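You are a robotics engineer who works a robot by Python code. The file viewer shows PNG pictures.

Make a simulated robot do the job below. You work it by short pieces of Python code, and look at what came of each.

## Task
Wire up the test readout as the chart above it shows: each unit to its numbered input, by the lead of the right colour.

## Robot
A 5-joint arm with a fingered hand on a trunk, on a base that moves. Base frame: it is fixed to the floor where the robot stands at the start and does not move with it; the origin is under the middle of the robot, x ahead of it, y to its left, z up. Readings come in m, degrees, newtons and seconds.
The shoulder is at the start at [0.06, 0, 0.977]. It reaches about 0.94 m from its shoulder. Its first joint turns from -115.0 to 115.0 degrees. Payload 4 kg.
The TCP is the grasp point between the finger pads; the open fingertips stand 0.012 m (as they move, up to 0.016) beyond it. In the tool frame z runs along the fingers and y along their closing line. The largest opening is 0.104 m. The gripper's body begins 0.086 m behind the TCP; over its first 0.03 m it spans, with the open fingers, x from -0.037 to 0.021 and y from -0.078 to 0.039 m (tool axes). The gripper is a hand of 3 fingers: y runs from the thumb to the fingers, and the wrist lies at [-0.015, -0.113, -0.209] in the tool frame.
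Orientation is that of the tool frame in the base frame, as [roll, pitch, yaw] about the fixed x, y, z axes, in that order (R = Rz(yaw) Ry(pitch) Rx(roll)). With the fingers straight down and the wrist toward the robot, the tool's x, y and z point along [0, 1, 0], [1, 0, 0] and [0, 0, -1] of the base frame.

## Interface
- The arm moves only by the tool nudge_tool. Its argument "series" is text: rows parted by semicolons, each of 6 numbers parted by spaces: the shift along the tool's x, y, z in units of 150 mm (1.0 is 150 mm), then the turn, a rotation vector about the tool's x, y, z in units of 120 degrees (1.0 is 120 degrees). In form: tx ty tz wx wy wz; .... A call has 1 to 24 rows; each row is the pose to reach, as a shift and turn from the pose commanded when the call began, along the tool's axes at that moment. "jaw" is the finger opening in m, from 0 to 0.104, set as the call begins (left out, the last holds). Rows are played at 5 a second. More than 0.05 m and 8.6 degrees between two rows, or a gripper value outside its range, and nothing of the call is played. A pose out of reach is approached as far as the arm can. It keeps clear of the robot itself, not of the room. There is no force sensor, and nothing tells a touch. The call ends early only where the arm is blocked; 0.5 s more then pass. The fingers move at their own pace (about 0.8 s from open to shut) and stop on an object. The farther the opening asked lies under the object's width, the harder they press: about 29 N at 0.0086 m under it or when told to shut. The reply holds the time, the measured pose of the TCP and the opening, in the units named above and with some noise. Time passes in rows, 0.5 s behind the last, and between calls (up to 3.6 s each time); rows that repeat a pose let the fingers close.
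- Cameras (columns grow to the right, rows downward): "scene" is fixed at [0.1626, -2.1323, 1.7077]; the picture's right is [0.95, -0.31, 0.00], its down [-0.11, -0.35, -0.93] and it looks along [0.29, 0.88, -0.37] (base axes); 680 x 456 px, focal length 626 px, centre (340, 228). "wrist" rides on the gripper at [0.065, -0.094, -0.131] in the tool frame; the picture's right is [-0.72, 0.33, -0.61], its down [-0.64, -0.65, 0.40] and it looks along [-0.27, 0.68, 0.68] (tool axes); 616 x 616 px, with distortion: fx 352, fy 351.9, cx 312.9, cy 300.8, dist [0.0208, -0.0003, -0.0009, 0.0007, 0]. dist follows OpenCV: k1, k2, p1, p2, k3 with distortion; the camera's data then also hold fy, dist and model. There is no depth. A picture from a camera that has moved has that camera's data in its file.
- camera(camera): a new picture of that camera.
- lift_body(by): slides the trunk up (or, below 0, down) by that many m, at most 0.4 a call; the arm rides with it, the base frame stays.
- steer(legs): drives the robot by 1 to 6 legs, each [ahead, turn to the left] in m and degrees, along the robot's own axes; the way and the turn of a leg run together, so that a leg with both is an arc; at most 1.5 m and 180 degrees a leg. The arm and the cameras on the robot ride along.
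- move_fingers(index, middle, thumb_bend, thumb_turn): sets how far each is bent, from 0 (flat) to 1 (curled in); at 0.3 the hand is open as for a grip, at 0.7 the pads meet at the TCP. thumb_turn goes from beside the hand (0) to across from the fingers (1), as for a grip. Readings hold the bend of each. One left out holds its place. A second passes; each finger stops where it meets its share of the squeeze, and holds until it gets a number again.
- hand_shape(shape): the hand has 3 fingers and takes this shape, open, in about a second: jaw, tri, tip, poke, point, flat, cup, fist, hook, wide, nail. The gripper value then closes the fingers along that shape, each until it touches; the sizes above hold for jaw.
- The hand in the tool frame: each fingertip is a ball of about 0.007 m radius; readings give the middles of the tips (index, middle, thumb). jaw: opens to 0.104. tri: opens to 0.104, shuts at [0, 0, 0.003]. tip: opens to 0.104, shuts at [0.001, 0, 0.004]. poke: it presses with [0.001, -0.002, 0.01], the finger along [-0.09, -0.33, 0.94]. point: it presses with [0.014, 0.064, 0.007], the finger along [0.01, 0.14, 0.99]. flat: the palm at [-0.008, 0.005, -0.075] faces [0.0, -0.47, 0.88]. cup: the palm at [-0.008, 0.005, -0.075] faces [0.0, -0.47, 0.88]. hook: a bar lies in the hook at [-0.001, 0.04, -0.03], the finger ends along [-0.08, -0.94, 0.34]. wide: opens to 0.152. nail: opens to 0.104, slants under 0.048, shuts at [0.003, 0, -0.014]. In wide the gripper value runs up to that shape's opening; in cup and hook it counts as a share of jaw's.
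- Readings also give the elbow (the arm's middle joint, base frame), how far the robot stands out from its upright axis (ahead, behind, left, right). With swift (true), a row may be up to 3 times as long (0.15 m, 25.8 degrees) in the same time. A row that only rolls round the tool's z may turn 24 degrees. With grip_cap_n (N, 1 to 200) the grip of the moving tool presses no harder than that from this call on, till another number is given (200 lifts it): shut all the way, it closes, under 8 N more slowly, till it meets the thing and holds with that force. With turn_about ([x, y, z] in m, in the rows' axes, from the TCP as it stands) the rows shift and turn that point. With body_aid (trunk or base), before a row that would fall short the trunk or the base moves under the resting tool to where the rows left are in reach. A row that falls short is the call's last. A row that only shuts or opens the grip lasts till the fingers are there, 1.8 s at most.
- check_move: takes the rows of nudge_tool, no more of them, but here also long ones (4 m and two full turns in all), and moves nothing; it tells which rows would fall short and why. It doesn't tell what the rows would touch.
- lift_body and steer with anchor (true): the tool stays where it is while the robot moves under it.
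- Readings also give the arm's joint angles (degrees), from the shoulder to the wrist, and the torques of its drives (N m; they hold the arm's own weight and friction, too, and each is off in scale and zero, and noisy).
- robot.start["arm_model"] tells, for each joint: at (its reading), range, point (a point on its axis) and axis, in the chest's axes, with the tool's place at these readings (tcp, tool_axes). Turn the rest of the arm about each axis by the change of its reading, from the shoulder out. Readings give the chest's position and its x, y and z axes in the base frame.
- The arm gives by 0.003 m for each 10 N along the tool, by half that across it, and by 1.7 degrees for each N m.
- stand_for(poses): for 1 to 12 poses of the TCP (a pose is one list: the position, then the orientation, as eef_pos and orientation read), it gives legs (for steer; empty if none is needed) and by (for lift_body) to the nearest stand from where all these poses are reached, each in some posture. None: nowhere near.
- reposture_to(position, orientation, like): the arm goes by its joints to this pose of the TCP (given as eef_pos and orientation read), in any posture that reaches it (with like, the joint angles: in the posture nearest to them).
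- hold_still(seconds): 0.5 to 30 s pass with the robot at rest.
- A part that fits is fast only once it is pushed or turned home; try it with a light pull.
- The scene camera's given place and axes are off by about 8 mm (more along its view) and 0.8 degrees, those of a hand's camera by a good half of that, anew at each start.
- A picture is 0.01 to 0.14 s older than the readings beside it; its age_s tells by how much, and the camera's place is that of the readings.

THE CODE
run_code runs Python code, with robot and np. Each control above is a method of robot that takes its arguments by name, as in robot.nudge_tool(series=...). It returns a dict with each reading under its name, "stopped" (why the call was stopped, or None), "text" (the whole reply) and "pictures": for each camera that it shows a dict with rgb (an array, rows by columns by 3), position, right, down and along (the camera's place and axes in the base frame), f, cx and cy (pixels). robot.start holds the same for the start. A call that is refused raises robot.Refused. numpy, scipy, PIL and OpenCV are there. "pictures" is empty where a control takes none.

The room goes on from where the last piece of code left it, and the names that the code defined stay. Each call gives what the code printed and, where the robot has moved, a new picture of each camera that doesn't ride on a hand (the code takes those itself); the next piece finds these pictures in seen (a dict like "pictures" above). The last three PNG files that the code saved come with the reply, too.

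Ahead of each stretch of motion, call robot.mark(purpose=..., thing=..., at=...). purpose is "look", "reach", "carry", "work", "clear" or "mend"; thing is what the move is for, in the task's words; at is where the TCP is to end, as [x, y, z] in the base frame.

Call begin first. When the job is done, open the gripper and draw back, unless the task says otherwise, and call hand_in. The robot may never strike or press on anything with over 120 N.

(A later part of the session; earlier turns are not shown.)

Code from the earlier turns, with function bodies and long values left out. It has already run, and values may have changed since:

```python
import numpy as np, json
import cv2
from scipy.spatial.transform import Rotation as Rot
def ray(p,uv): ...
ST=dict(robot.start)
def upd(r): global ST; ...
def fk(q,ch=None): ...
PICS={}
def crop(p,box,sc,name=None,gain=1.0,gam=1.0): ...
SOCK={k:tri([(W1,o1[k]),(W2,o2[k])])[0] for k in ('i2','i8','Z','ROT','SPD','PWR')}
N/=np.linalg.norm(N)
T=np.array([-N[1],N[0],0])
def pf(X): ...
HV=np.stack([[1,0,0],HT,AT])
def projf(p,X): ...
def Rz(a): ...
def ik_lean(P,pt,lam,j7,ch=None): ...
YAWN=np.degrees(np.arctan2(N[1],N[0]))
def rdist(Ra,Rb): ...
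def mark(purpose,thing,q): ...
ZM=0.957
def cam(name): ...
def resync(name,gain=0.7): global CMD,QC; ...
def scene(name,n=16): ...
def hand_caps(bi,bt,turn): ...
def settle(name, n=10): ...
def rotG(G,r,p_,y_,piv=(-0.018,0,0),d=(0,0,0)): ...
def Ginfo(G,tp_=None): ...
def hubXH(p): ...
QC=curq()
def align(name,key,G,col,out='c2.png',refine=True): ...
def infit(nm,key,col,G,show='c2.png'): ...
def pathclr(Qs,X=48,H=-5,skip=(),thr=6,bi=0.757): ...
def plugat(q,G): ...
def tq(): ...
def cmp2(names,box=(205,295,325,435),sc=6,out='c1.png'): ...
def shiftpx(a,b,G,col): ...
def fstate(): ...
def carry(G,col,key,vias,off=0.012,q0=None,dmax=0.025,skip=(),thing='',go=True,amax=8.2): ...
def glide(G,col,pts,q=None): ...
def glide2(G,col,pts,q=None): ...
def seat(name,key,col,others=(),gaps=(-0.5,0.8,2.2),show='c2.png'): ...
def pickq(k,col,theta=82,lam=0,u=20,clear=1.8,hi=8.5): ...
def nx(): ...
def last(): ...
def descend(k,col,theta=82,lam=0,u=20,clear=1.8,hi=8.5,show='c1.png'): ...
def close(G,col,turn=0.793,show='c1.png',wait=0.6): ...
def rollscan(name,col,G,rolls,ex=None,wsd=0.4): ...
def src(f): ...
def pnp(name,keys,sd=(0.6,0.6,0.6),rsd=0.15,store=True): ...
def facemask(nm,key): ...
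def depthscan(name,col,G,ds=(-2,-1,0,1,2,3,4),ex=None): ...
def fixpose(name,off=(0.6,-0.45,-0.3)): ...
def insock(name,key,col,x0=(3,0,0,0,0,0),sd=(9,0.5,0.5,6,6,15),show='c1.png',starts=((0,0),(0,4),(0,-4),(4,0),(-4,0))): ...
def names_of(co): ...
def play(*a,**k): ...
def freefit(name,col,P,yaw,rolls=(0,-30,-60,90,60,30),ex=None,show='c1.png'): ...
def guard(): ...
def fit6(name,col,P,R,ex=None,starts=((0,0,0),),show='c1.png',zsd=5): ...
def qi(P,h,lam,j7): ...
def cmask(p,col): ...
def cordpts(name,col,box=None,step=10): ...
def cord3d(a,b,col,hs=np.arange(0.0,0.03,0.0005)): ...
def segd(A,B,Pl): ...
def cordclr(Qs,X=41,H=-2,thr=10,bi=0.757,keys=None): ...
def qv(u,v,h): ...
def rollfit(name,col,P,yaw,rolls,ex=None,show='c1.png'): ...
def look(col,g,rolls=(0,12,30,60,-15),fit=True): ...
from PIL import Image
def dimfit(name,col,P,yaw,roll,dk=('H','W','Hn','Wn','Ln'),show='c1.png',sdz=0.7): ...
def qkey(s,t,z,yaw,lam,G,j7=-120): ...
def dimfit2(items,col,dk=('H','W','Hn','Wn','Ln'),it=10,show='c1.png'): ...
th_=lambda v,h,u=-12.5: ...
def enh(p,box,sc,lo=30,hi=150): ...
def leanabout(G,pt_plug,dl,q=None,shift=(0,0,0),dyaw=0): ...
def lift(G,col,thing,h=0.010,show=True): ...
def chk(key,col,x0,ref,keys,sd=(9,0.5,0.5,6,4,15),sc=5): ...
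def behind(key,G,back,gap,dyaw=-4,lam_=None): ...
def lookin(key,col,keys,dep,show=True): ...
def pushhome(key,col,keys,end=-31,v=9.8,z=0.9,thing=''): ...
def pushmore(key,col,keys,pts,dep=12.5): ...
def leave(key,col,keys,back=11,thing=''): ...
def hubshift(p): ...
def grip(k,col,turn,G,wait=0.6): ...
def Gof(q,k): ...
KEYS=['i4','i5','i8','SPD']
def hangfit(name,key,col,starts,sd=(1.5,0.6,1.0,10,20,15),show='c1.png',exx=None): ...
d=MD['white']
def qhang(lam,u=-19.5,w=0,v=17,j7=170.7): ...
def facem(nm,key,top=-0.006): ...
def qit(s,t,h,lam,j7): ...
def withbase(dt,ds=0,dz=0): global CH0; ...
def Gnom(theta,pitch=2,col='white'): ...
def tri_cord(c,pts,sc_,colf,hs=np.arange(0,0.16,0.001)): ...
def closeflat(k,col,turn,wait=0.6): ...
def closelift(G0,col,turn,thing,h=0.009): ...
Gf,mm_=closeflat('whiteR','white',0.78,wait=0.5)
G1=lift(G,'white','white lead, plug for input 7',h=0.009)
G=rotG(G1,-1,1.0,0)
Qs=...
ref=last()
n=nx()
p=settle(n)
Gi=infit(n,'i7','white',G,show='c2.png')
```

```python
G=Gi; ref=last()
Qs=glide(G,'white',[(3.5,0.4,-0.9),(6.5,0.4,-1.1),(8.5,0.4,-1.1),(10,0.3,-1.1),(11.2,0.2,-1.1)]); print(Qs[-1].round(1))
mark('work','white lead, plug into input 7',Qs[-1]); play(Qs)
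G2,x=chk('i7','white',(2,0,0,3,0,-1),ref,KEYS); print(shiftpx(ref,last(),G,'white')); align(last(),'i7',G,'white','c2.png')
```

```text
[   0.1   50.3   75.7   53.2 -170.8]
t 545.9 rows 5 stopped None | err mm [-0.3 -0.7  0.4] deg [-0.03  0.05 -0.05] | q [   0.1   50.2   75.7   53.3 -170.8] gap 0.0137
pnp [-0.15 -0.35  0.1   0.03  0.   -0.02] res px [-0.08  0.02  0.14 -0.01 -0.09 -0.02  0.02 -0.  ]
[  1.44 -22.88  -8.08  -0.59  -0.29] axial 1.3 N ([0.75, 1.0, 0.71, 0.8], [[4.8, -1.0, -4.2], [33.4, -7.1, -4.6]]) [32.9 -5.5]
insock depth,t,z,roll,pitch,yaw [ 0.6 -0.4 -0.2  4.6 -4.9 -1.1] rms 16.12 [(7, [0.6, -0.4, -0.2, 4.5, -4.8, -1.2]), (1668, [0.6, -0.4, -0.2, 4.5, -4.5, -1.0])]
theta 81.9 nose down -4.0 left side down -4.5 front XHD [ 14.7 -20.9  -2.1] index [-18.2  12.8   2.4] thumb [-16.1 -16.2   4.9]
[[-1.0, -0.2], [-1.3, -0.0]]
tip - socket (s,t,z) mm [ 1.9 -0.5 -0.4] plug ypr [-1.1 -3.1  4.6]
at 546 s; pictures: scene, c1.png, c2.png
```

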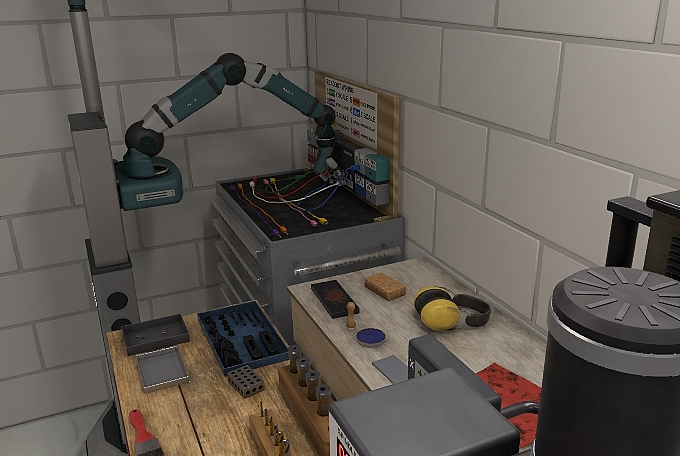

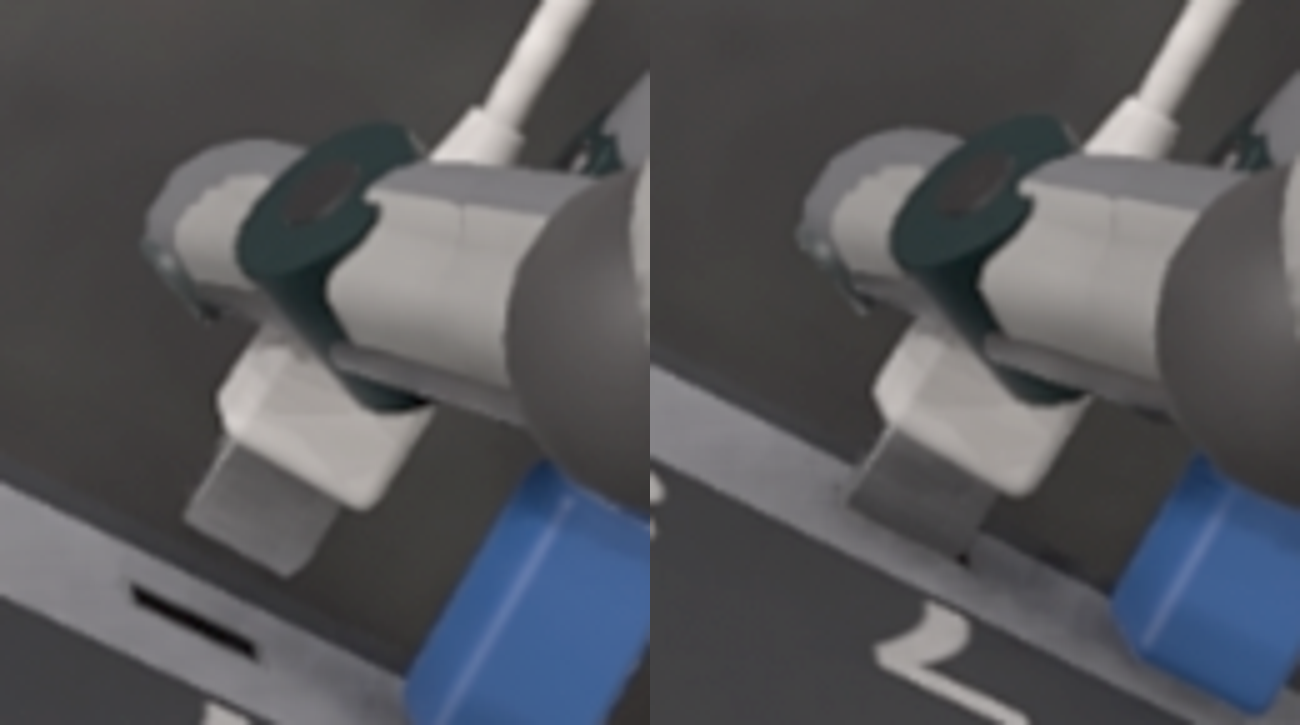

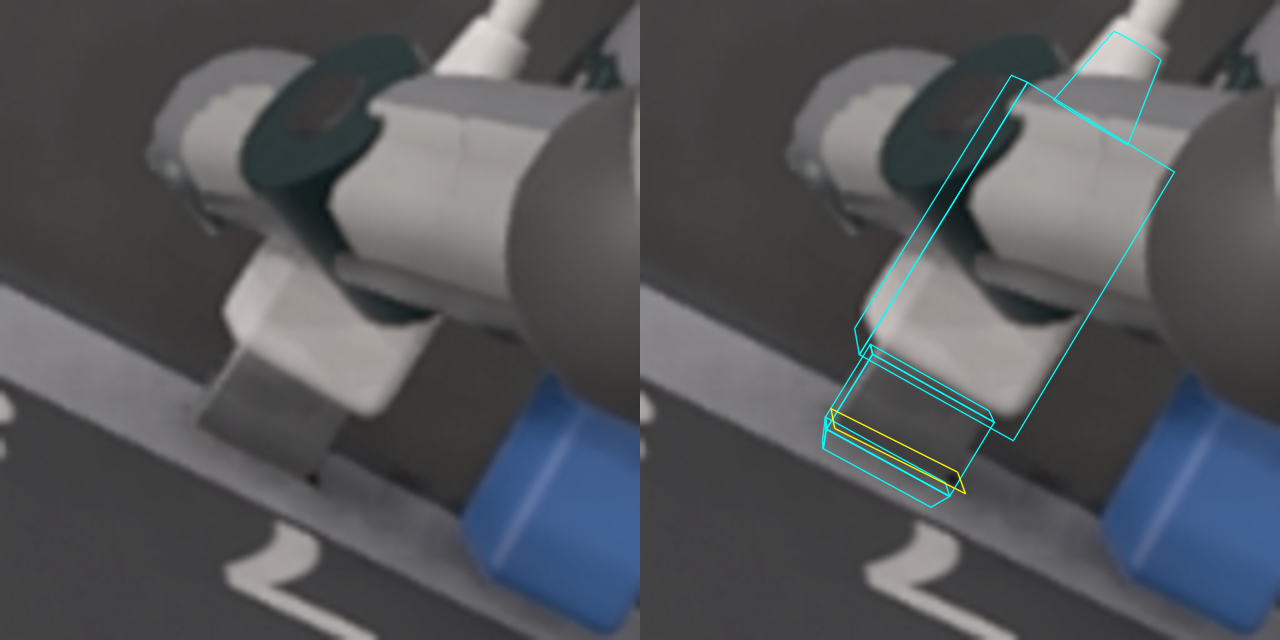

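```python
ref=last()
Qs=glide2(G,'white',[(0.4,0.7,0.2,0),(0.9,1.0,0.8,-1),(1.4,0.4,1.1,-1.5),(1.9,0.5,0.9,-0.5),(2.2,0.6,0.9,0)]); play(Qs)
G2,x=chk('i7','white',x,ref,KEYS); print(shiftpx(ref,last(),G2,'white'))
```

```text
t 547.4 rows 5 stopped None | err mm [ 0.5 -1.1  0. ] deg [-0.03 -0.05 -0.05] | q [   0.1   50.6   74.8   53.7 -170.8] gap 0.0142
settled after 3
pnp [ 0.2  -0.33 -0.12  0.07  0.01  0.01] res px [-0.08 -0.    0.14  0.02 -0.13 -0.05  0.04  0.03]
[  0.86 -22.75  -7.71  -0.3   -0.24] axial 0.1 N ([0.76, 1.0, 0.68, 0.8], [[3.9, -2.1, -8.5], [33.1, -10.1, -7.9]]) [33.4 -9.4]
insock depth,t,z,roll,pitch,yaw [ 1.8 -0.2 -0.   5.1 -3.5 -1.5] rms 18.79 [(727, [1.8, -0.1, -0.1, 5.1, -3.5, -1.4]), (1576, [1.8, -0.1, -0.1, 5.4, -3.8, -1.5])]
theta 82.3 nose down -2.5 left side down -5.0 front XHD [ 15.5 -18.6  -1.8] index [-14.5  14.3   6.1] thumb [-10.5 -15.6   7.9]
[[-2.8, 0.1], [-2.0, -0.1]]
at 547 s; pictures: scene, c1.png
```

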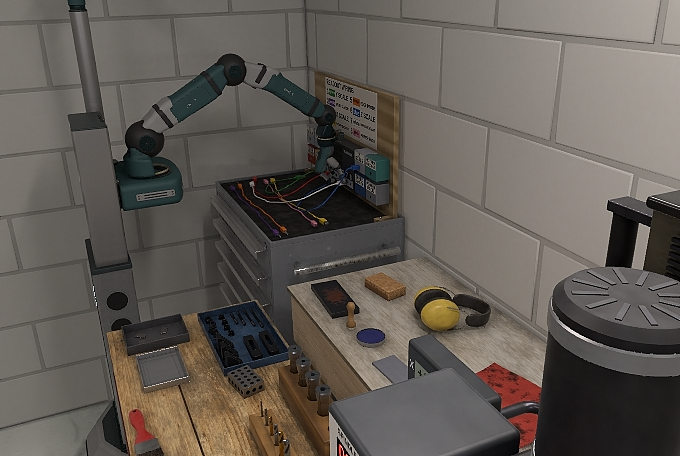

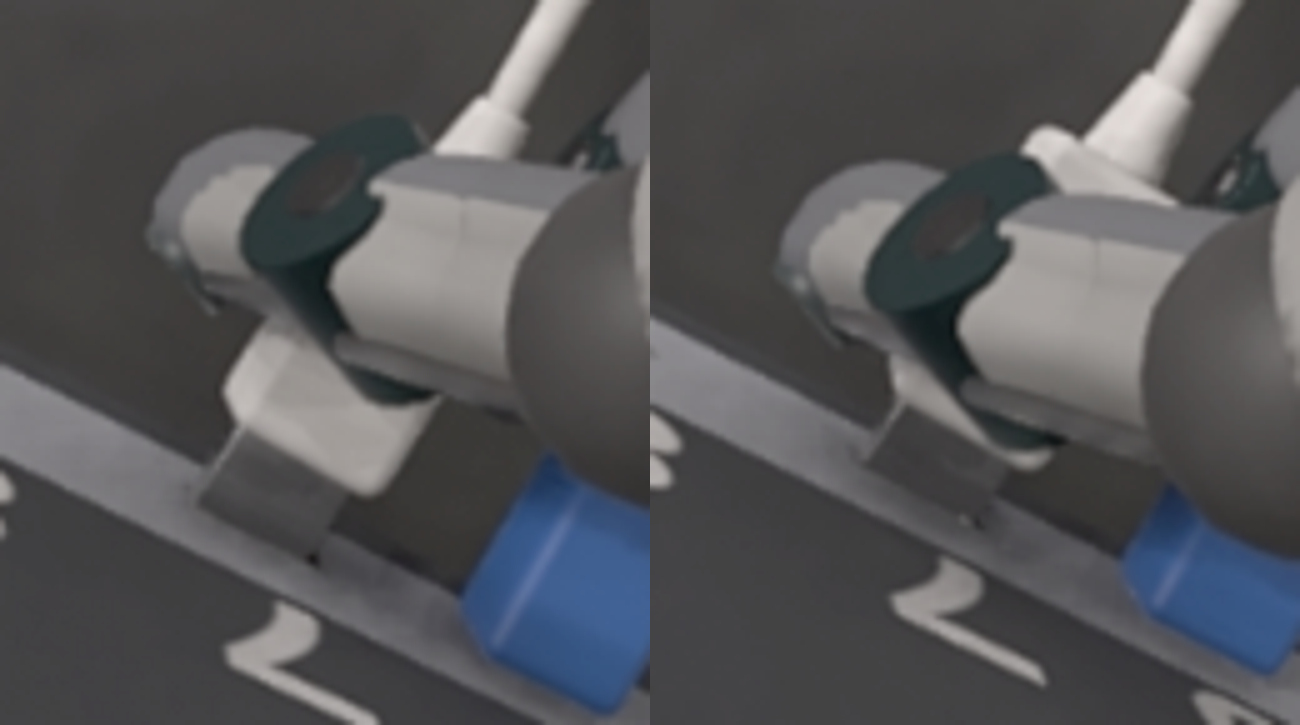

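```python
ref=last(); upd(robot.hold_still(seconds=0.5)); G2,x=chk('i7','white',x,ref,KEYS); print(shiftpx(ref,last(),G2,'white')); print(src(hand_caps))
```

```text
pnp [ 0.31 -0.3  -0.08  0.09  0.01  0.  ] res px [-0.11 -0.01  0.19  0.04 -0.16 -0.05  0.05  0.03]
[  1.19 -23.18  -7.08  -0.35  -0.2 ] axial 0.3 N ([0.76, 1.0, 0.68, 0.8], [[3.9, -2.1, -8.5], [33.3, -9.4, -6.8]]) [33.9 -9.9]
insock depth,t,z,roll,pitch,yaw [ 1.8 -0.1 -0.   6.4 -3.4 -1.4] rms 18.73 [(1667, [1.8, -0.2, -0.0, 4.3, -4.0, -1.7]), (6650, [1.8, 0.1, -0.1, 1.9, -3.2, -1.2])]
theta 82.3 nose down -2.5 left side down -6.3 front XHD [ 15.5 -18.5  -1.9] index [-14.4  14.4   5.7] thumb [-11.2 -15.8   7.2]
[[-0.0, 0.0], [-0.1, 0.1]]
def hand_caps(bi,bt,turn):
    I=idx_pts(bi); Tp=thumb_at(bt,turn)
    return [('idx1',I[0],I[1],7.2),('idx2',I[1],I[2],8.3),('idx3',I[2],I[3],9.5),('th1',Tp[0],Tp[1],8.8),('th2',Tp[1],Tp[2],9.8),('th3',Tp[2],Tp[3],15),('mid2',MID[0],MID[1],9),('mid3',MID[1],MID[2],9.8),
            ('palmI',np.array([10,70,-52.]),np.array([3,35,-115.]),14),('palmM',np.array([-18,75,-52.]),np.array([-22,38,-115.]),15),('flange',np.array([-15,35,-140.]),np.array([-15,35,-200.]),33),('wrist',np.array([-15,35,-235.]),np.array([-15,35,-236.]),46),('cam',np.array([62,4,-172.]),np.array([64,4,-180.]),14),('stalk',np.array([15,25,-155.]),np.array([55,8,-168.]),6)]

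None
at 548 s; pictures: scene, c1.png
```

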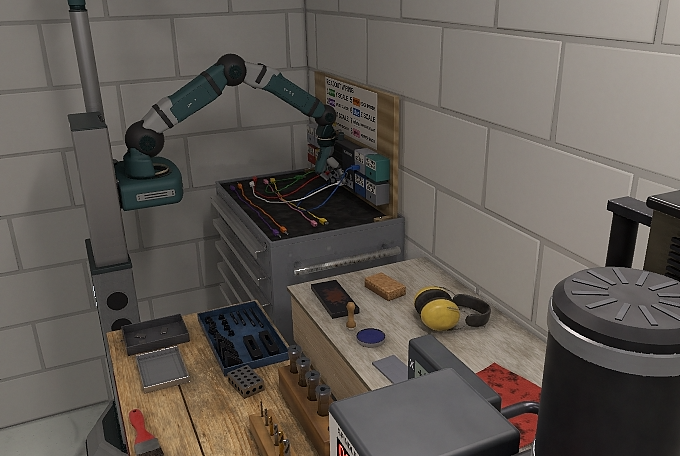

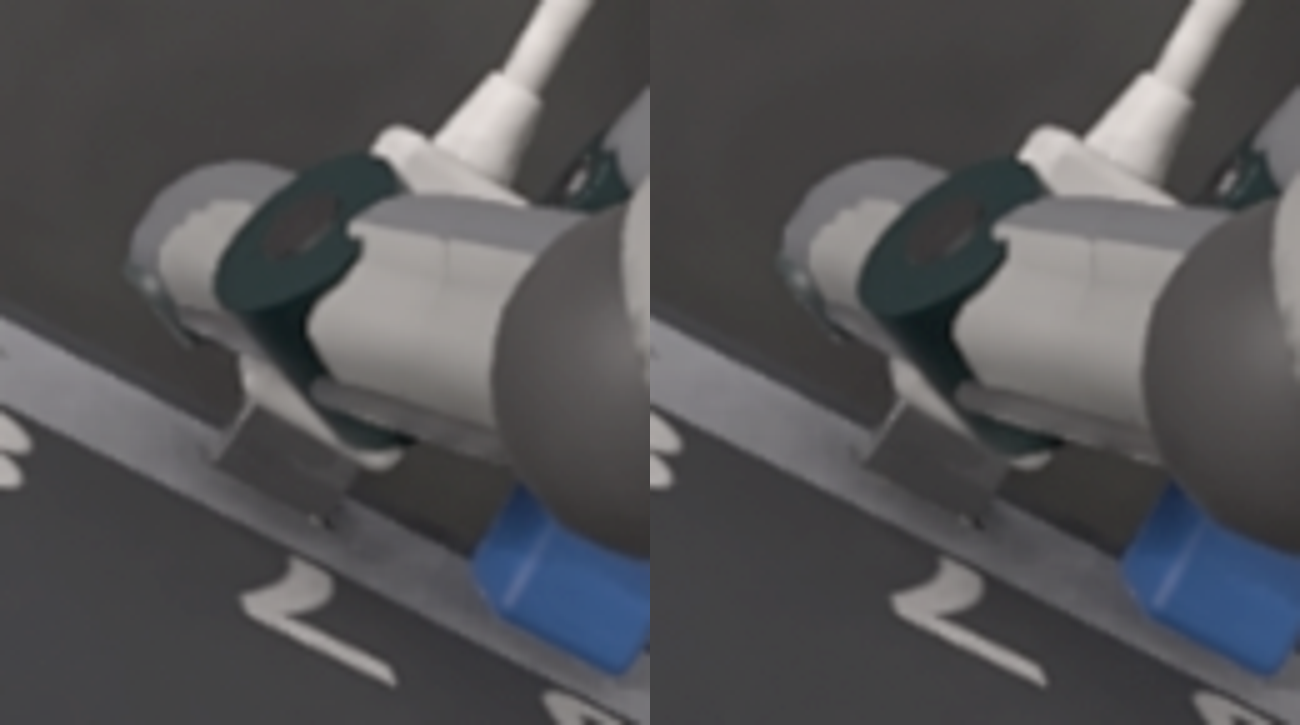

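```python
G=G2; resync(last(),gain=1.0); print(plugat(QC,G))
Qs=glide(G,'white',[(-3,0,0.2),(-6,0,1.5),(-7.5,1.5,7),(-7.5,7,13.5),(-6.5,16,16.5),(-5.5,25,17),(-4.8,30,16.5),(-4.6,31,15.8)]); print(Qs[-1].round(1),plugat(Qs[-1],G),pathclr(Qs,33,-9,skip=('whiteR',),thr=5))
ref=last(); mark('mend','white lead, plug gripped deeper',Qs[-1]); play(Qs); n=nx(); p=settle(n); print(fstate(),hubXH(p),shiftpx(ref,n,G,'white')); cmp2([ref,n],box=(175,270,345,455),sc=4)
```

```text
(array([-0.0068, -0.2207,  1.0295]), array([-1.4, -3.4,  6.3]))
[  -2.9   48.6   75.7   54.7 -167.8] (array([-0.0114, -0.1897,  1.0453]), array([-1.4, -3.4,  6.4])) [(2.3, 'idx1', 'in i6', 2), (4.8, 'idx2', 'boot i6', 0)]
t 549.8 rows 8 stopped None | err mm [-0.6 -0.1  0.3] deg [-0.05  0.1   0.05] | q [  -2.9   48.5   75.9   54.8 -167.9] gap 0.0106
([0.75, 1.0, 0.7, 0.83], [[3.7, -2.1, -4.6], [28.8, -9.0, -5.5]]) [29.6 -7.9] [[0.3, 2.7], [5.6, 3.0]]
at 550 s; pictures: scene, c1.png
```

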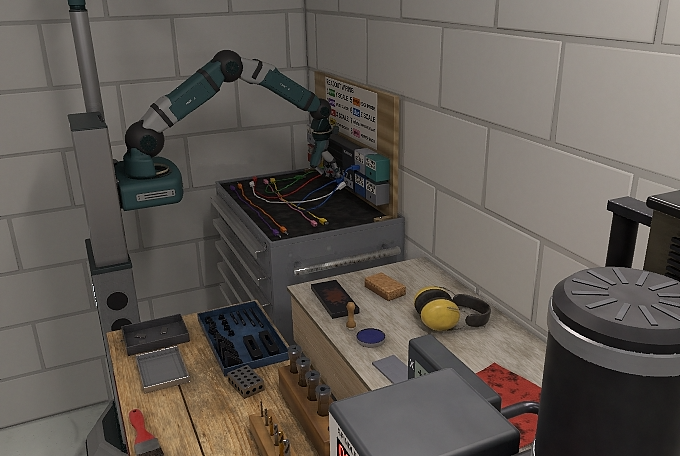

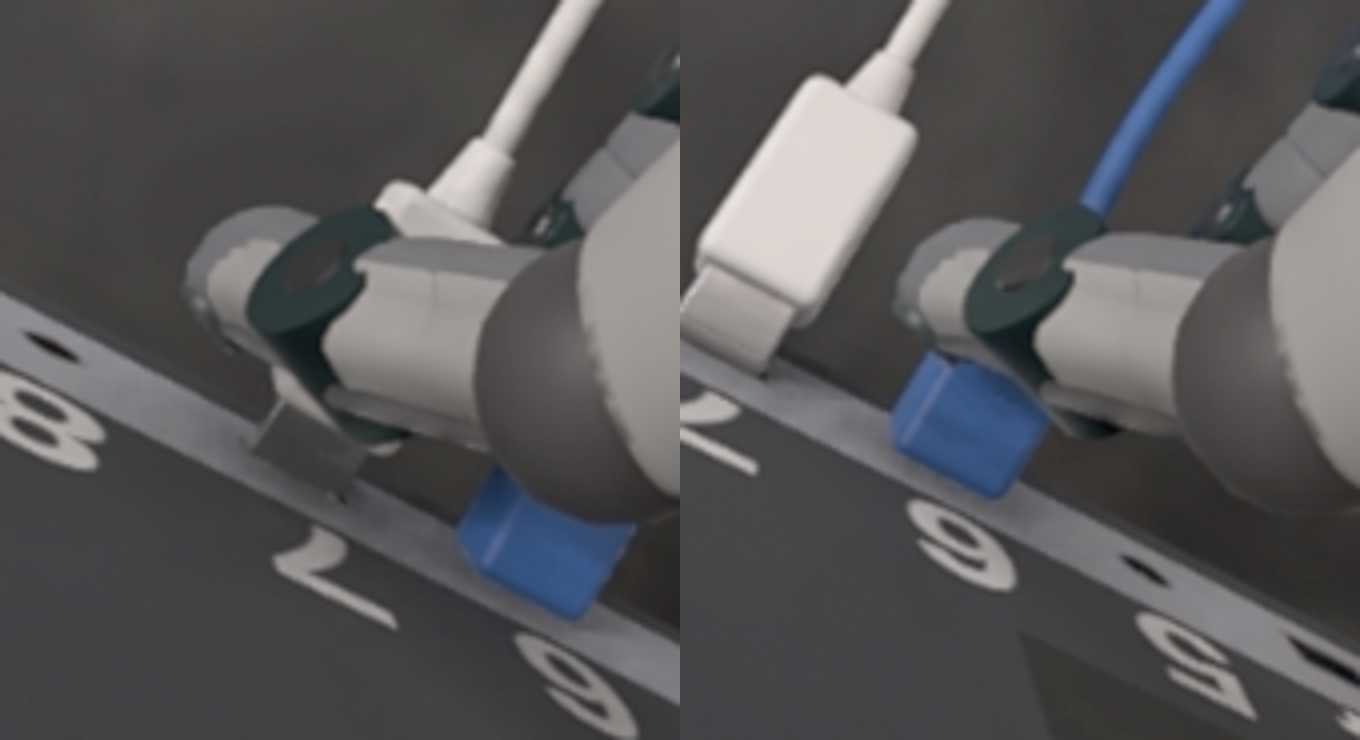

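```python
n=last(); pnp(n,['i4','i5','i8']); Gh,xh,Wh=hangfit(n,'i7','white',[(1.8,0,0,0,p_,0) for p_ in (-12,-22)],sd=(2,0.6,1.0,10,20,15),show='c2.png'); crop(PICS[n],(120,230,320,430),5,'c1.png',gam=0.8)
sc_=scene('sI',n=24); a=np.array(crop(sc_,(305,160,365,205),18,gam=0.7)).copy()
for e_ in [((-d['L'],y_,z_),(0,y_,z_)) for y_ in (-d['W']/2,) for z_ in (-d['H']/2,d['H']/2)]+[((-.08,0,0),(d['Ln'],0,0))]:
    uv=(projf(sc_,np.array([Wh[0]+Wh[1]@np.array(v) for v in e_]))+0.5-[305,160])*18; cv2.line(a,tuple(uv[0].astype(int).tolist()),tuple(uv[1].astype(int).tolist()),(0,255,255),1)
Image.fromarray(a).save('c3.png')
```

```text
pnp [ 0.1  -0.87  0.01 -0.07 -0.01 -0.07] res px [-0.19 -0.02  0.21  0.04 -0.06 -0.04]
[  0.4  -0.6  -0.7   9.  -27.7  -2.3] rms 10.58
[  0.5  -0.6  -1.1   9.2 -27.5  -2.4] rms 10.60
theta 83.1 nose down -26.9 left side down -8.0 front XHD [ 45.8 -27.8  18.2] index [-7.9 48.9 22.3] thumb [-4.1 23.3 25.4]
at 550 s; pictures: c2.png, c1.png, c3.png
```

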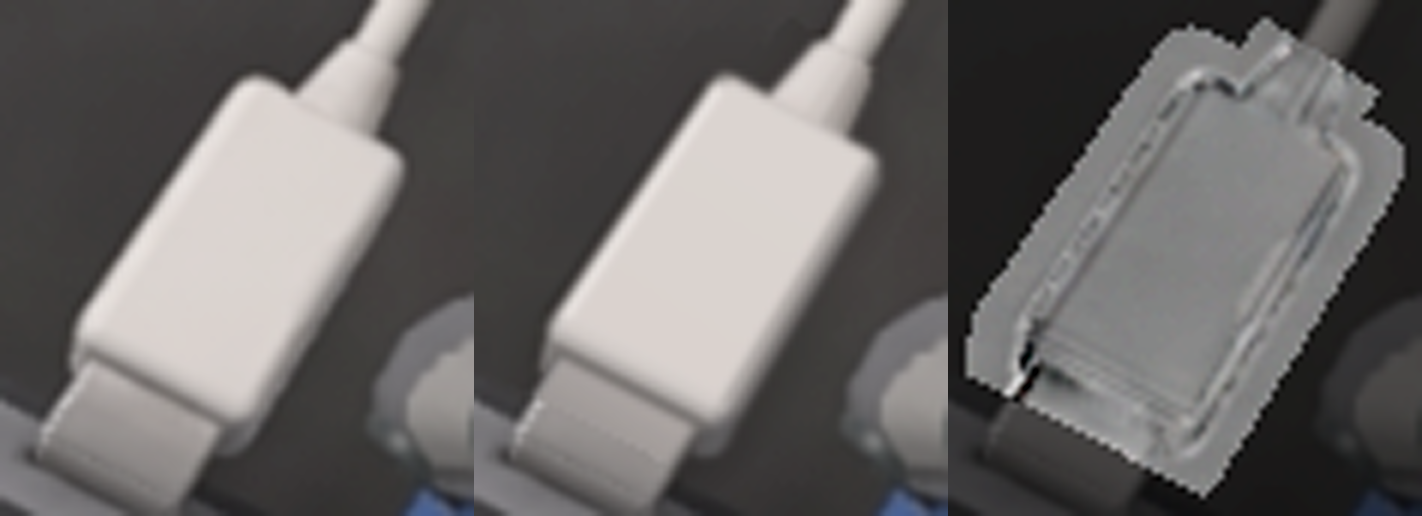

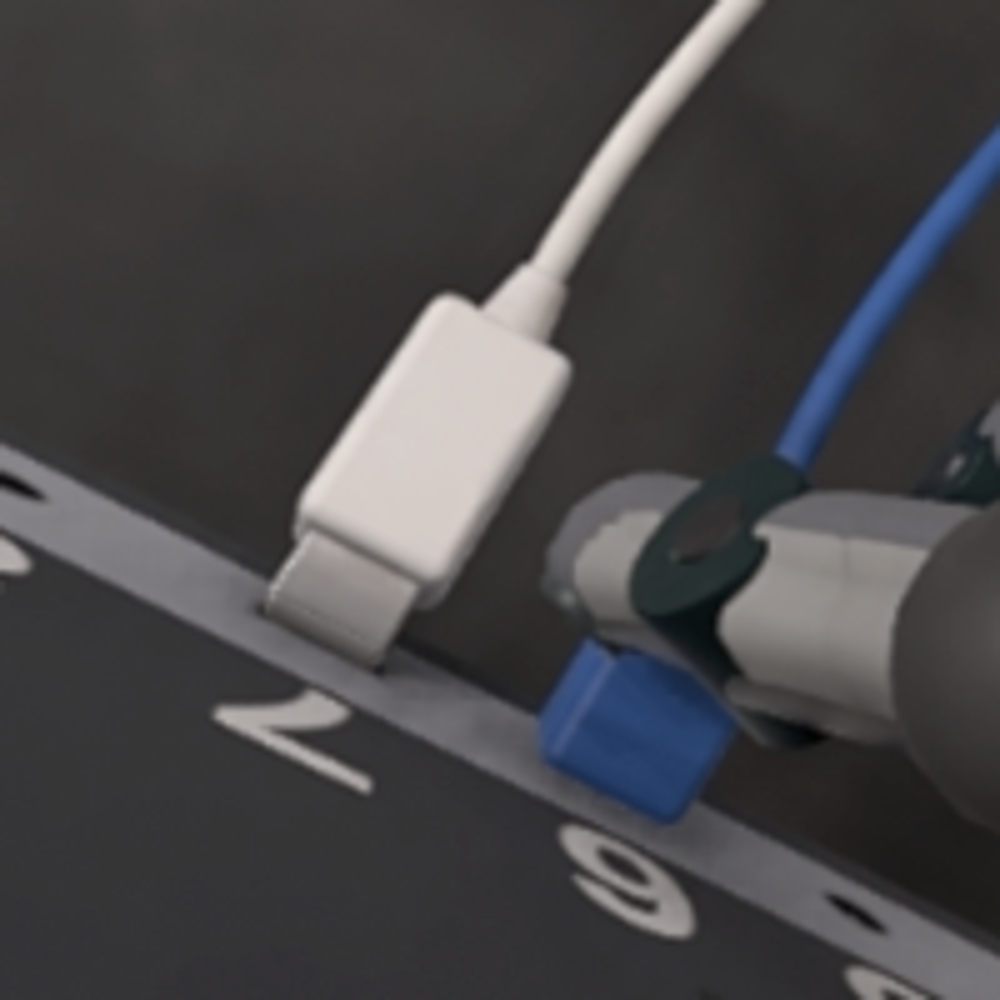

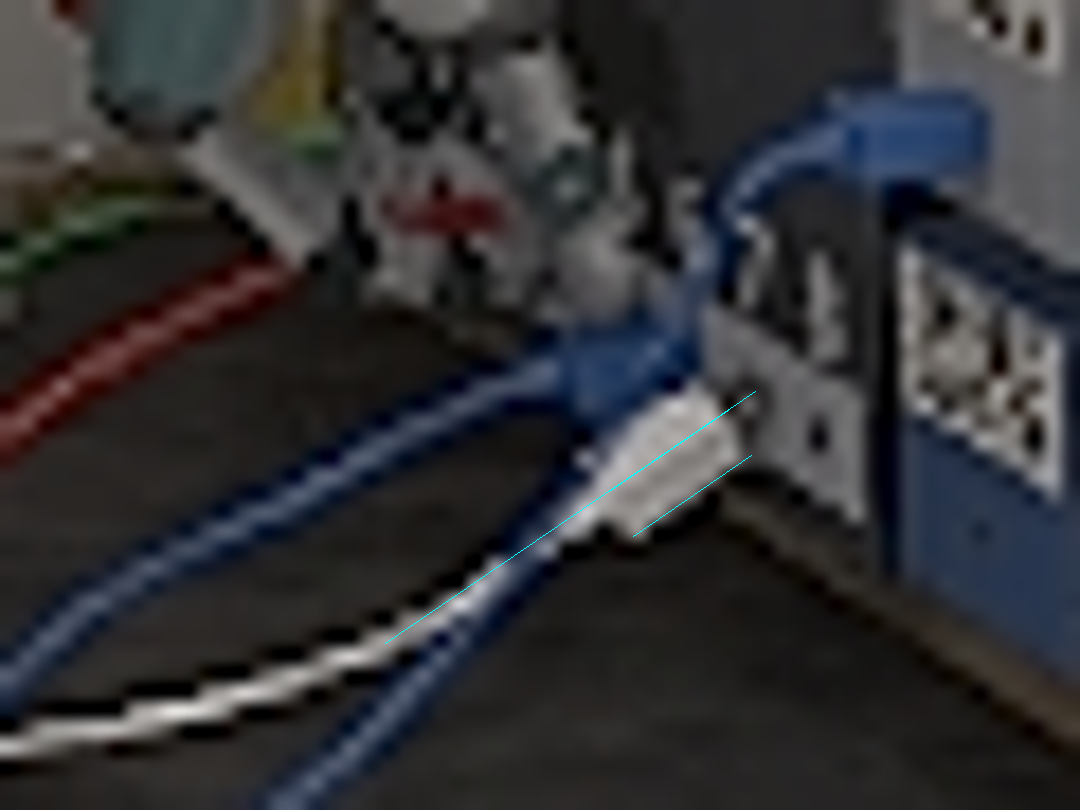

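```python
FI=np.array([5.0,-1.5,-5.0]); FTH=np.array([24.6,-7.5,-4.3]); fm=HV.T@((FI+FTH)/2)/1000
def qfork(X,yaw,lam,theta=75,j7=-163,pt=None):
    "middle between the two tips at X; plug's bearing yaw (panel frame) at angle theta in the hand"
    pt=fm if pt is None else pt; th=np.radians(theta); ut=HV.T@np.array([-np.cos(th),-np.sin(th),0])
    for _ in range(5):
        q=ik_lean(X,pt,lam,np.clip(j7,-171.3,171.3))[0]; u=Rz(YAWN).T@fk(q)[1]@ut; j7+=(np.degrees(np.arctan2(u[1],u[0]))-yaw+180)%360-180
    return q
Pw,Rw=Wh; Rn=Rz(YAWN)@Rot.from_euler('ZY',[xh[5],xh[4]],degrees=True).as_matrix(); ptw=lambda u,v,w:Pw+Rn@np.array([u,v,w])/1000
for lam_ in (-4,-9,-13):
    for u_ in (-44,-35):
        q=qfork(ptw(u_,0,-5),xh[5],lam_); print(lam_,u_,q.round(1),((pf(ptw(u_,0,-5))-pf(SOCK['i7']))*1000).round(1),pathclr([q],26,-8,skip=('whiteR',),thr=10),cordclr([q],26,-8,thr=8))
# the cord behind the boot, from the picture
c=cam(last())
for uv in [(548,268),(575,215),(610,150),(660,85),(735,5)]:
    o,v=ray(c,(120+uv[0]/5,230+uv[1]/5)); k=((Pw-o)@Rn[:,2])/(v@Rn[:,2]); print((Rn.T@(o+k*v-Pw)*1000).round(1))
```

```text
-4 -44 [  -0.2   53.9   74.    56.1 -162.4] [-43.8   1.1 -29.3] [(-1.8, 'mid2', 'boot i6', 0)] [(-5.8, 'mid2', 'blue i6', 0), (-3.8, 'mid3', 'blue i6', 0), (6.8, 'idx3', 'blue i6', 0), (7.4, 'idx2', 'blue i6', 0)]
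-4 -35 [  -0.2   54.8   71.4   57.8 -162.4] [-35.9   0.8 -25.2] [(-9.0, 'mid2', 'boot i6', 0), (7.2, 'mid2', 'in i6', 0)] [(-5.0, 'mid2', 'blue i6', 0), (-2.3, 'mid3', 'blue i6', 0), (5.3, 'idx3', 'blue i6', 0), (5.9, 'idx2', 'blue i6', 0)]
-9 -44 [  -0.2   57.3   67.2   64.5 -162.4] [-43.8   1.1 -29.3] [(-4.3, 'mid2', 'boot i6', 0)] [(-5.7, 'mid2', 'blue i6', 0), (-3.4, 'mid3', 'blue i6', 0), (6.9, 'idx2', 'blue i6', 0), (7.0, 'idx3', 'blue i6', 0)]
-9 -35 [  -0.2   58.4   64.3   66.3 -162.4] [-35.9   0.8 -25.2] [(-9.0, 'mid2', 'boot i6', 0), (4.7, 'mid2', 'in i6', 0), (7.3, 'flange', 'units', 0)] [(-5.0, 'mid2', 'blue i6', 0), (-2.0, 'mid3', 'blue i6', 0), (5.7, 'idx3', 'blue i6', 0), (5.9, 'idx2', 'blue i6', 0)]
-13 -44 [  -0.2   60.5   61.1   71.4 -162.4] [-43.8   1.1 -29.3] [(-6.4, 'mid2', 'boot i6', 0), (3.2, 'flange', 'units', 0)] [(-6.0, 'mid2', 'blue i6', 0), (-2.9, 'mid3', 'blue i6', 0), (6.6, 'idx2', 'blue i6', 0), (7.3, 'idx3', 'blue i6', 0)]
-13 -35 [  -0.2   61.8   57.9   73.4 -162.5] [-35.9   0.8 -25.2] [(-9.0, 'mid2', 'boot i6', 0), (-3.6, 'flange', 'units', 0), (2.6, 'mid2', 'in i6', 0), (9.5, 'mid3', 'boot i6', 0)] [(-5.5, 'mid2', 'blue i6', 0), (-1.7, 'mid3', 'blue i6', 0), (5.9, 'idx2', 'blue i6', 0), (6.4, 'idx3', 'blue i6', 0)]
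[-38.7   0.1   0. ]
[-46.2  -0.5  -0. ]
[-55.9  -1.1   0. ]
[-67.3  -0.2  -0. ]
[-83.5   2.2   0. ]
at 550 s; pictures: none, as the robot has not moved
```

```python
FI=np.array([4.8,-1.5,-5.0]); FTH=np.array([28.0,-8.0,-5.3]); fm=HV.T@((FI+FTH)/2)/1000
resync(last(),gain=1.0); S7=SOCK['i7']; sp=lambda a,b,c_:S7+(a*N+b*T+np.array([0,0,c_]))/1000
print(((pf(fk(QC)[0]+fk(QC)[1]@fm)-pf(S7))*1000).round(1))
Qs=[qfork(sp(-29,27,21),-1.5,0,80,-167),qfork(sp(-41,14,15),-2,-2,78),qfork(sp(-49,3,1),-2.3,-4,76),qfork(ptw(-45,-0.3,13),-2.3,-5,76),qfork(ptw(-45,-0.3,5),-2.3,-6,76),qfork(ptw(-45,-0.3,-1),-2.3,-6,76)]
print([round(rdist(fk(a)[1],fk(b)[1]),1) for a,b in zip([QC]+Qs,Qs)],pathclr(Qs,28,-8,skip=('whiteR',),thr=6),cordclr(Qs,28,-8,thr=6))
ref=last(); mark('mend','white lead, plug hanging at input 7',Qs[-1]); play(Qs,cap=200); n=nx(); p=settle(n); pnp(n,KEYS); print(fstate(),hubXH(p),tq())
Gh2,xh2,Wh2=hangfit(n,'i7','white',[xh],show=None); crop(p,(150,230,400,480),4,'c1.png',gam=0.65)
```

```text
[-25.7  32.3  18.6]
[np.float64(2.5), np.float64(3.2), np.float64(3.0), np.float64(1.0), np.float64(1.0), np.float64(0.0)] [(0.3, 'mid2', 'boot i6', 5), (4.5, 'idx1', 'boot i6', 1)] [(-2.9, 'mid3', 'blue i6', 5), (-2.3, 'mid2', 'blue i6', 5)]
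t 551.3 rows 6 stopped None | err mm [ 0.7 -1.1 -0.2] deg [ 0.03 -0.07  0.16] | q [  -0.2   54.3   72.5   59.1 -163.6] gap 0.0079
settled after 3
code17:50: RuntimeWarning: Mean of empty slice.
  A=Lr.T; C=np.linalg.solve(A.T@A+1e-2*np.eye(A.shape[1]),A.T@I+1e-2*I.mean(0)); return (A@C-I).ravel()
numpy/_core/_methods.py:136: RuntimeWarning: invalid value encountered in divide
  ret = um.true_divide(
pnp [-0.21 -0.03  0.19  0.1  -0.01  0.08] res px [-0.02  0.26  0.03 -0.13  0.03 -0.36 -0.03  0.21]
([0.75, 1.0, 0.7, 0.84], [[4.9, -0.8, -5.0], [26.9, -8.3, -5.4]]) [28.3 -8.5] [  1.2  -23.98  -6.64  -0.26  -0.23]
Traceback (most recent call last):
  File "code381", line 10, in hangfit
    ro=roi2(c,*po(x0),d,ex,m=9,cord=0.001); x,_,_=gn(lambda x:np.r_[resid2(render(c,*po(x),d,ro['box'],1.4),ro),pri(x)*2],x0,st,it=8)
                                                  ~~^^^^^^^^^^^^^^^^^^^^^^^^^^^^^^^^^^^^^^^^^^^^^^^^^^^^^^^^^^^^^^^^^^^^^^^^^^^^^^^^^
  File "code81", line 60, in gn
    x=np.array(x,float); steps=np.array(steps,float); r=f(x); mu=1e-3
                                                        ~^^^
  File "code381", line 10, in <lambda>
    ro=roi2(c,*po(x0),d,ex,m=9,cord=0.001); x,_,_=gn(lambda x:np.r_[resid2(render(c,*po(x),d,ro['box'],1.4),ro),pri(x)*2],x0,st,it=8)
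                                                                           ~~~~~~^^^^^^^^^^^^^^^^^^^^^^^^^^
  File "code84", line 30, in render
    Cv=sp.csr_matrix((np.full(m.sum(),1/SS**2),(pix[m],idf[m]-1)),shape=(h*w,len(ids)))
       ^^^^^^^^^^^^^
AttributeError: 'function' object has no attribute 'csr_matrix'
at 551 s; pictures: scene
```

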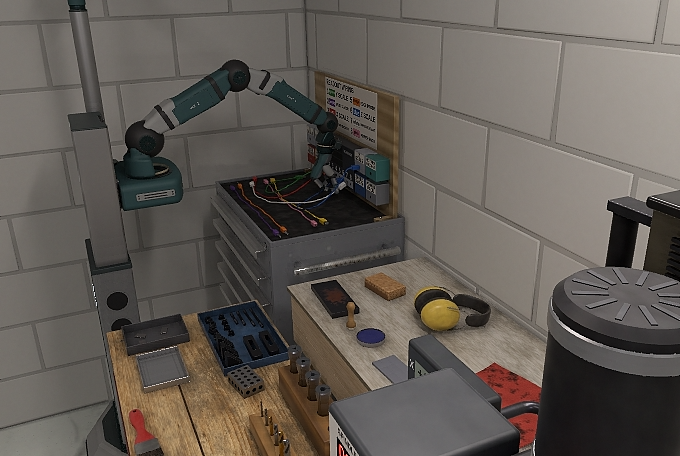

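```python
import scipy.sparse as sp
sk=lambda key,a,b,c_:SOCK[key]+(a*N+b*T+np.array([0,0,c_]))/1000
n=last(); crop(PICS[n],(150,230,400,480),4,'c1.png',gam=0.65)
for k in KEYS: print(k,projf(cam(n),SOCK[k]).round(0))
del PICS[n]['tm'],PICS[n]['tp']; pnp(n,['i4','i5','i8'])
Gh2,xh2,Wh2=hangfit(n,'i7','white',[xh],show='c2.png')
```

```text
i4 [[436. 531.]]
i5 [[379. 515.]]
i8 [[160. 453.]]
SPD [[-84. 387.]]
pnp [-0.3  -0.02  0.29  0.06 -0.02 -0.02] res px [ 0.01  0.13  0.02 -0.16 -0.02  0.01]
[  0.6   0.4  -1.9  10.9 -32.2  -2.9] rms 10.61
theta 77.0 nose down -38.1 left side down -8.9 front XHD [  5.4 -39.9 -29. ] index [-44.7   9.9   2.6] thumb [-42.6 -13.    6. ]
at 551 s; pictures: c1.png, c2.png
```

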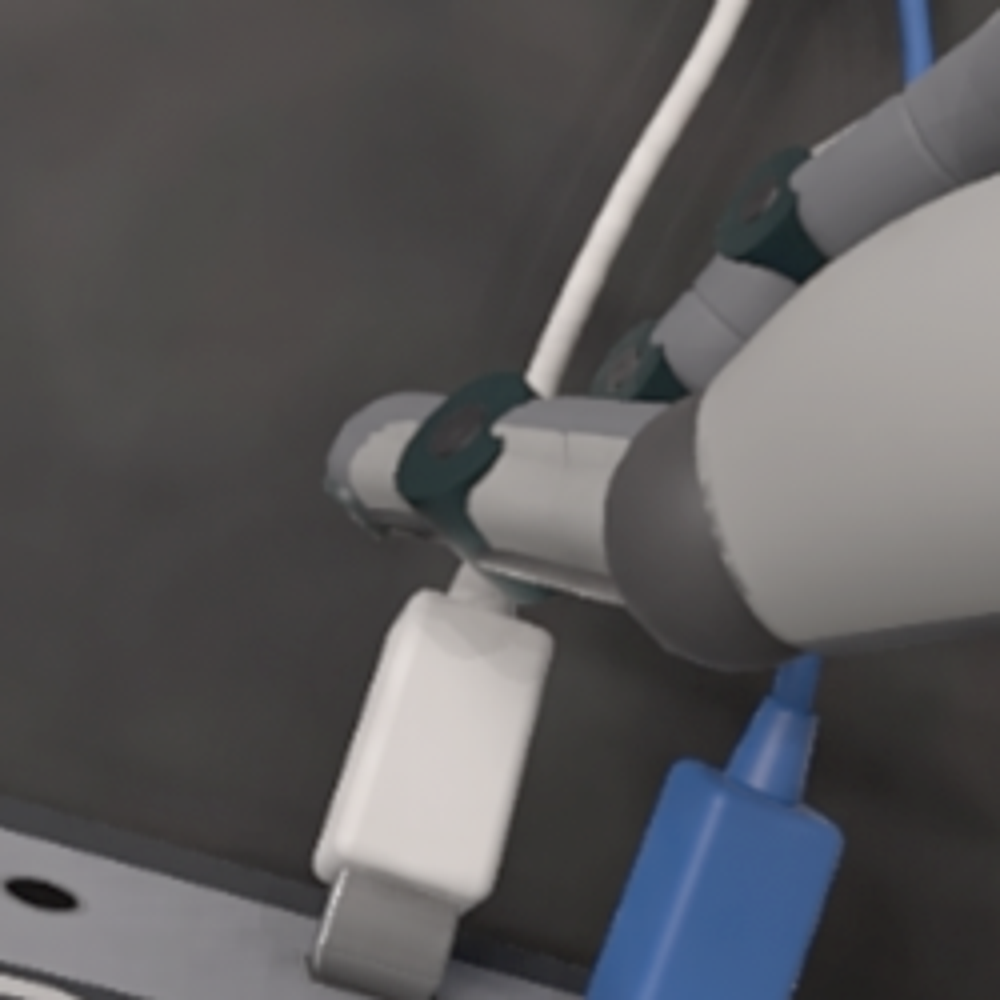

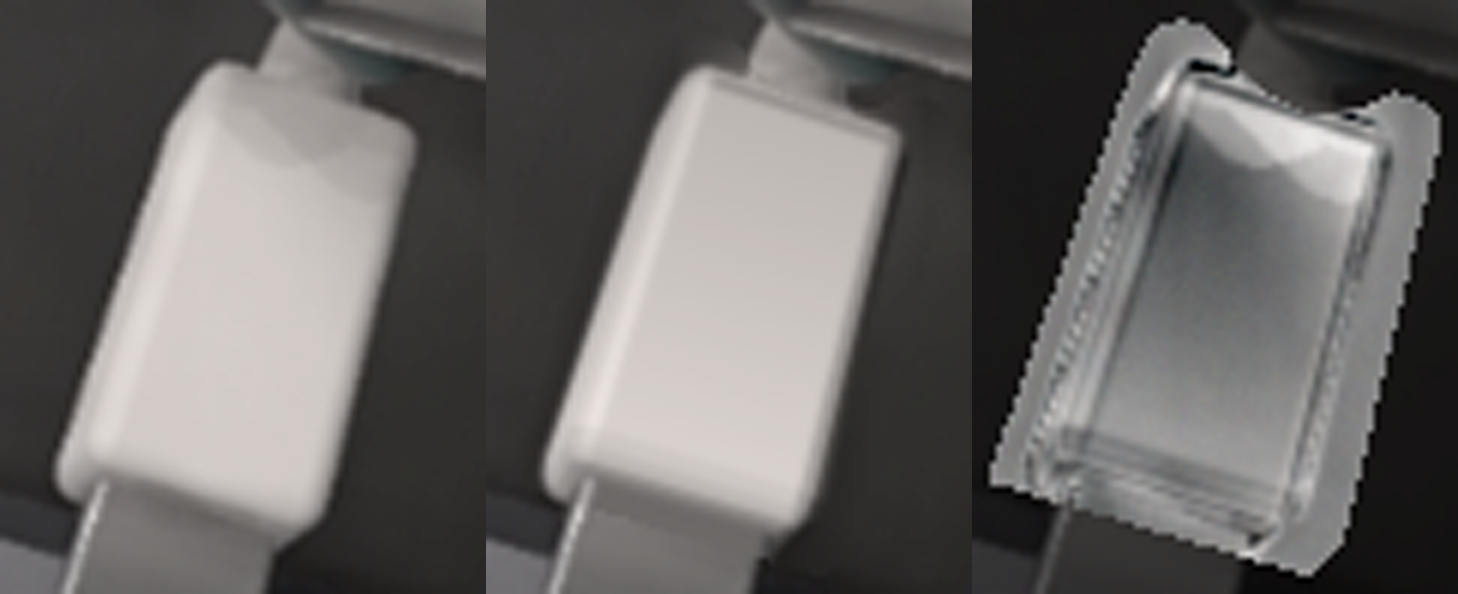

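```python
FI=np.array([4.9,-1.0,-5.0]); FTH=np.array([27.5,-8.3,-5.4]); fm=HV.T@((FI+FTH)/2)/1000
xh=xh2; Pw,Rw=Wh2; Rn=Rz(YAWN)@Rot.from_euler('ZY',[xh[5],xh[4]],degrees=True).as_matrix(); resync(last(),gain=1.0)
print((Rn.T@(fk(QC)[0]+fk(QC)[1]@fm-Pw)*1000).round(1))
Qs=[qfork(ptw(u_,v_,w_),-2.5,-6,75.5) for u_,v_,w_ in ((-41.5,-0.6,2.8),(-38,0,1.5),(-34.5,0,1.0),(-31.8,0,0.8))]; print(pathclr(Qs,28,-8,skip=('whiteR',),thr=6),cordclr(Qs,28,-8,thr=6))
ref=last(); play(Qs); n=nx(); p=settle(n); pnp(n,['i4','i5','i8']); print(fstate(),hubXH(p),tq())
Gh2,xh2,Wh2=hangfit(n,'i7','white',[xh+[1,0,0.7,0,0,0]],show=None); cmp2([ref,n],box=(190,300,350,500),sc=4)
```

```text
[-43.6  -2.6   4. ]
[(-7.7, 'mid2', 'boot i6', 2), (4.4, 'mid2', 'in i6', 3)] [(-2.5, 'mid2', 'blue i6', 2), (-1.2, 'mid3', 'blue i6', 0), (3.2, 'idx2', 'blue i6', 3), (3.3, 'idx3', 'blue i6', 3)]
t 552.6 rows 4 stopped None | err mm [-2.1 -0.3  0.3] deg [-0.11  0.11 -0.19] | q [  -0.5   56.    68.6   61.5 -162.2] gap 0.01
settled after 24
pnp [ 1.12  0.26  0.5  -0.03  0.01  0.02] res px [-0.08  0.08  0.1  -0.07 -0.02  0.04]
([0.75, 1.0, 0.67, 0.83], [[4.9, -0.8, -5.0], [29.8, -6.5, -5.4]]) [ 30.5 -10.2] [  0.62 -25.48  -9.37  -0.77  -0.31]
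[ -0.7   0.7  -0.7 -25.1 -76.6  -9. ] rms 15.57
theta 89.8 nose down -82.5 left side down 2.2 front XHD [  9.  -34.9 -20.4] index [-19.7  -5.3  31.6] thumb [-18.5 -27.5  19. ]
at 554 s; pictures: scene, c1.png
```

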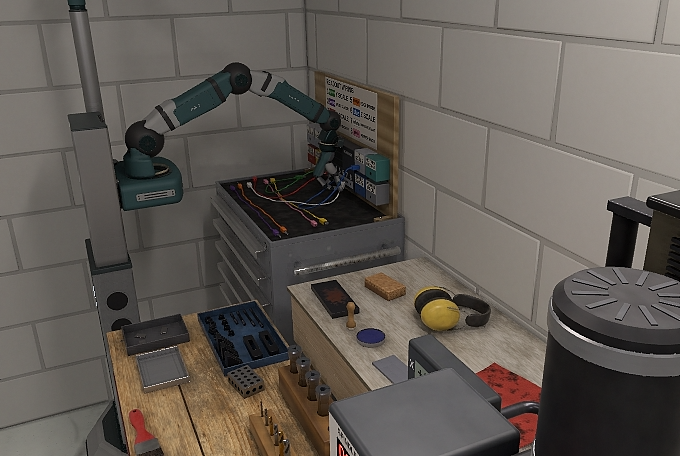

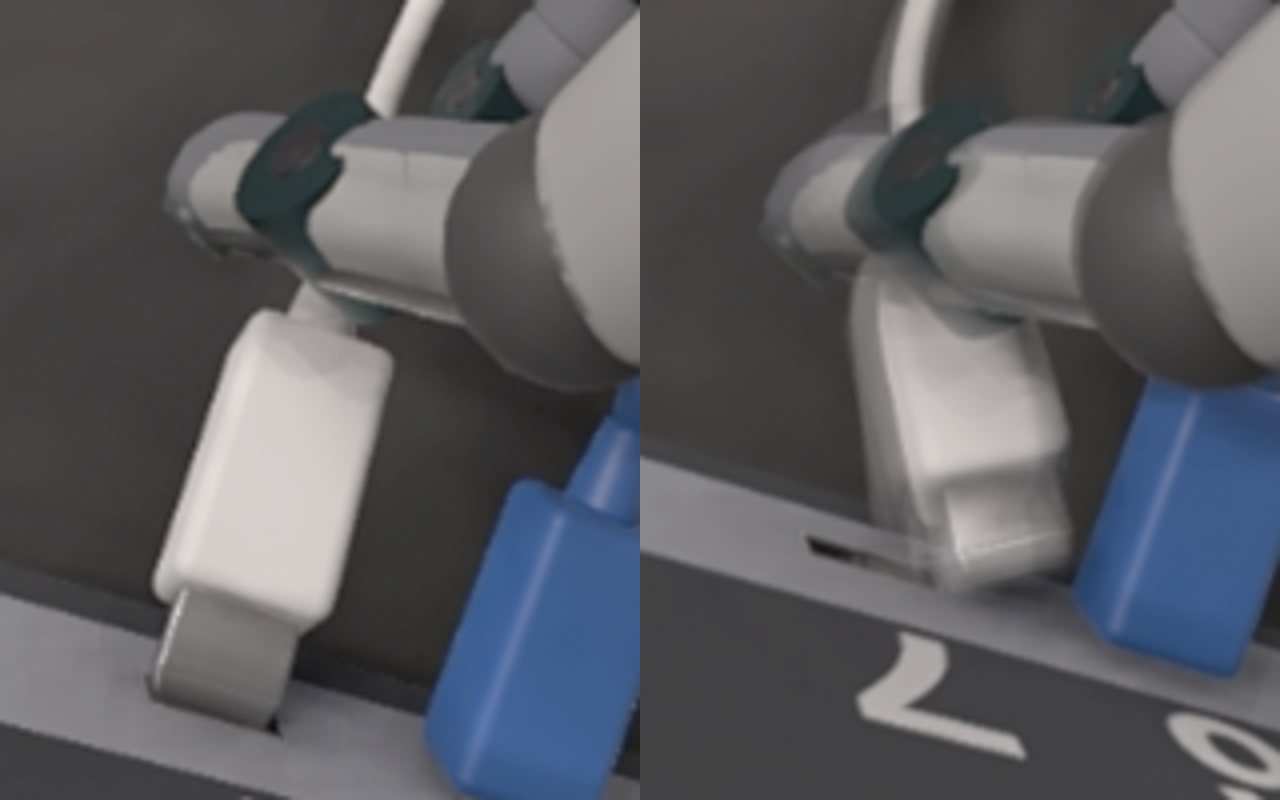

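```python
n=nx(); p=settle(n); crop(p,(120,200,420,530),3,'c1.png',gam=0.65); sc_=scene('sJ',n=16); crop(sc_,(295,160,365,220),15,'c2.png',gam=0.7)
```

```text
at 554 s; pictures: c1.png, c2.png
```

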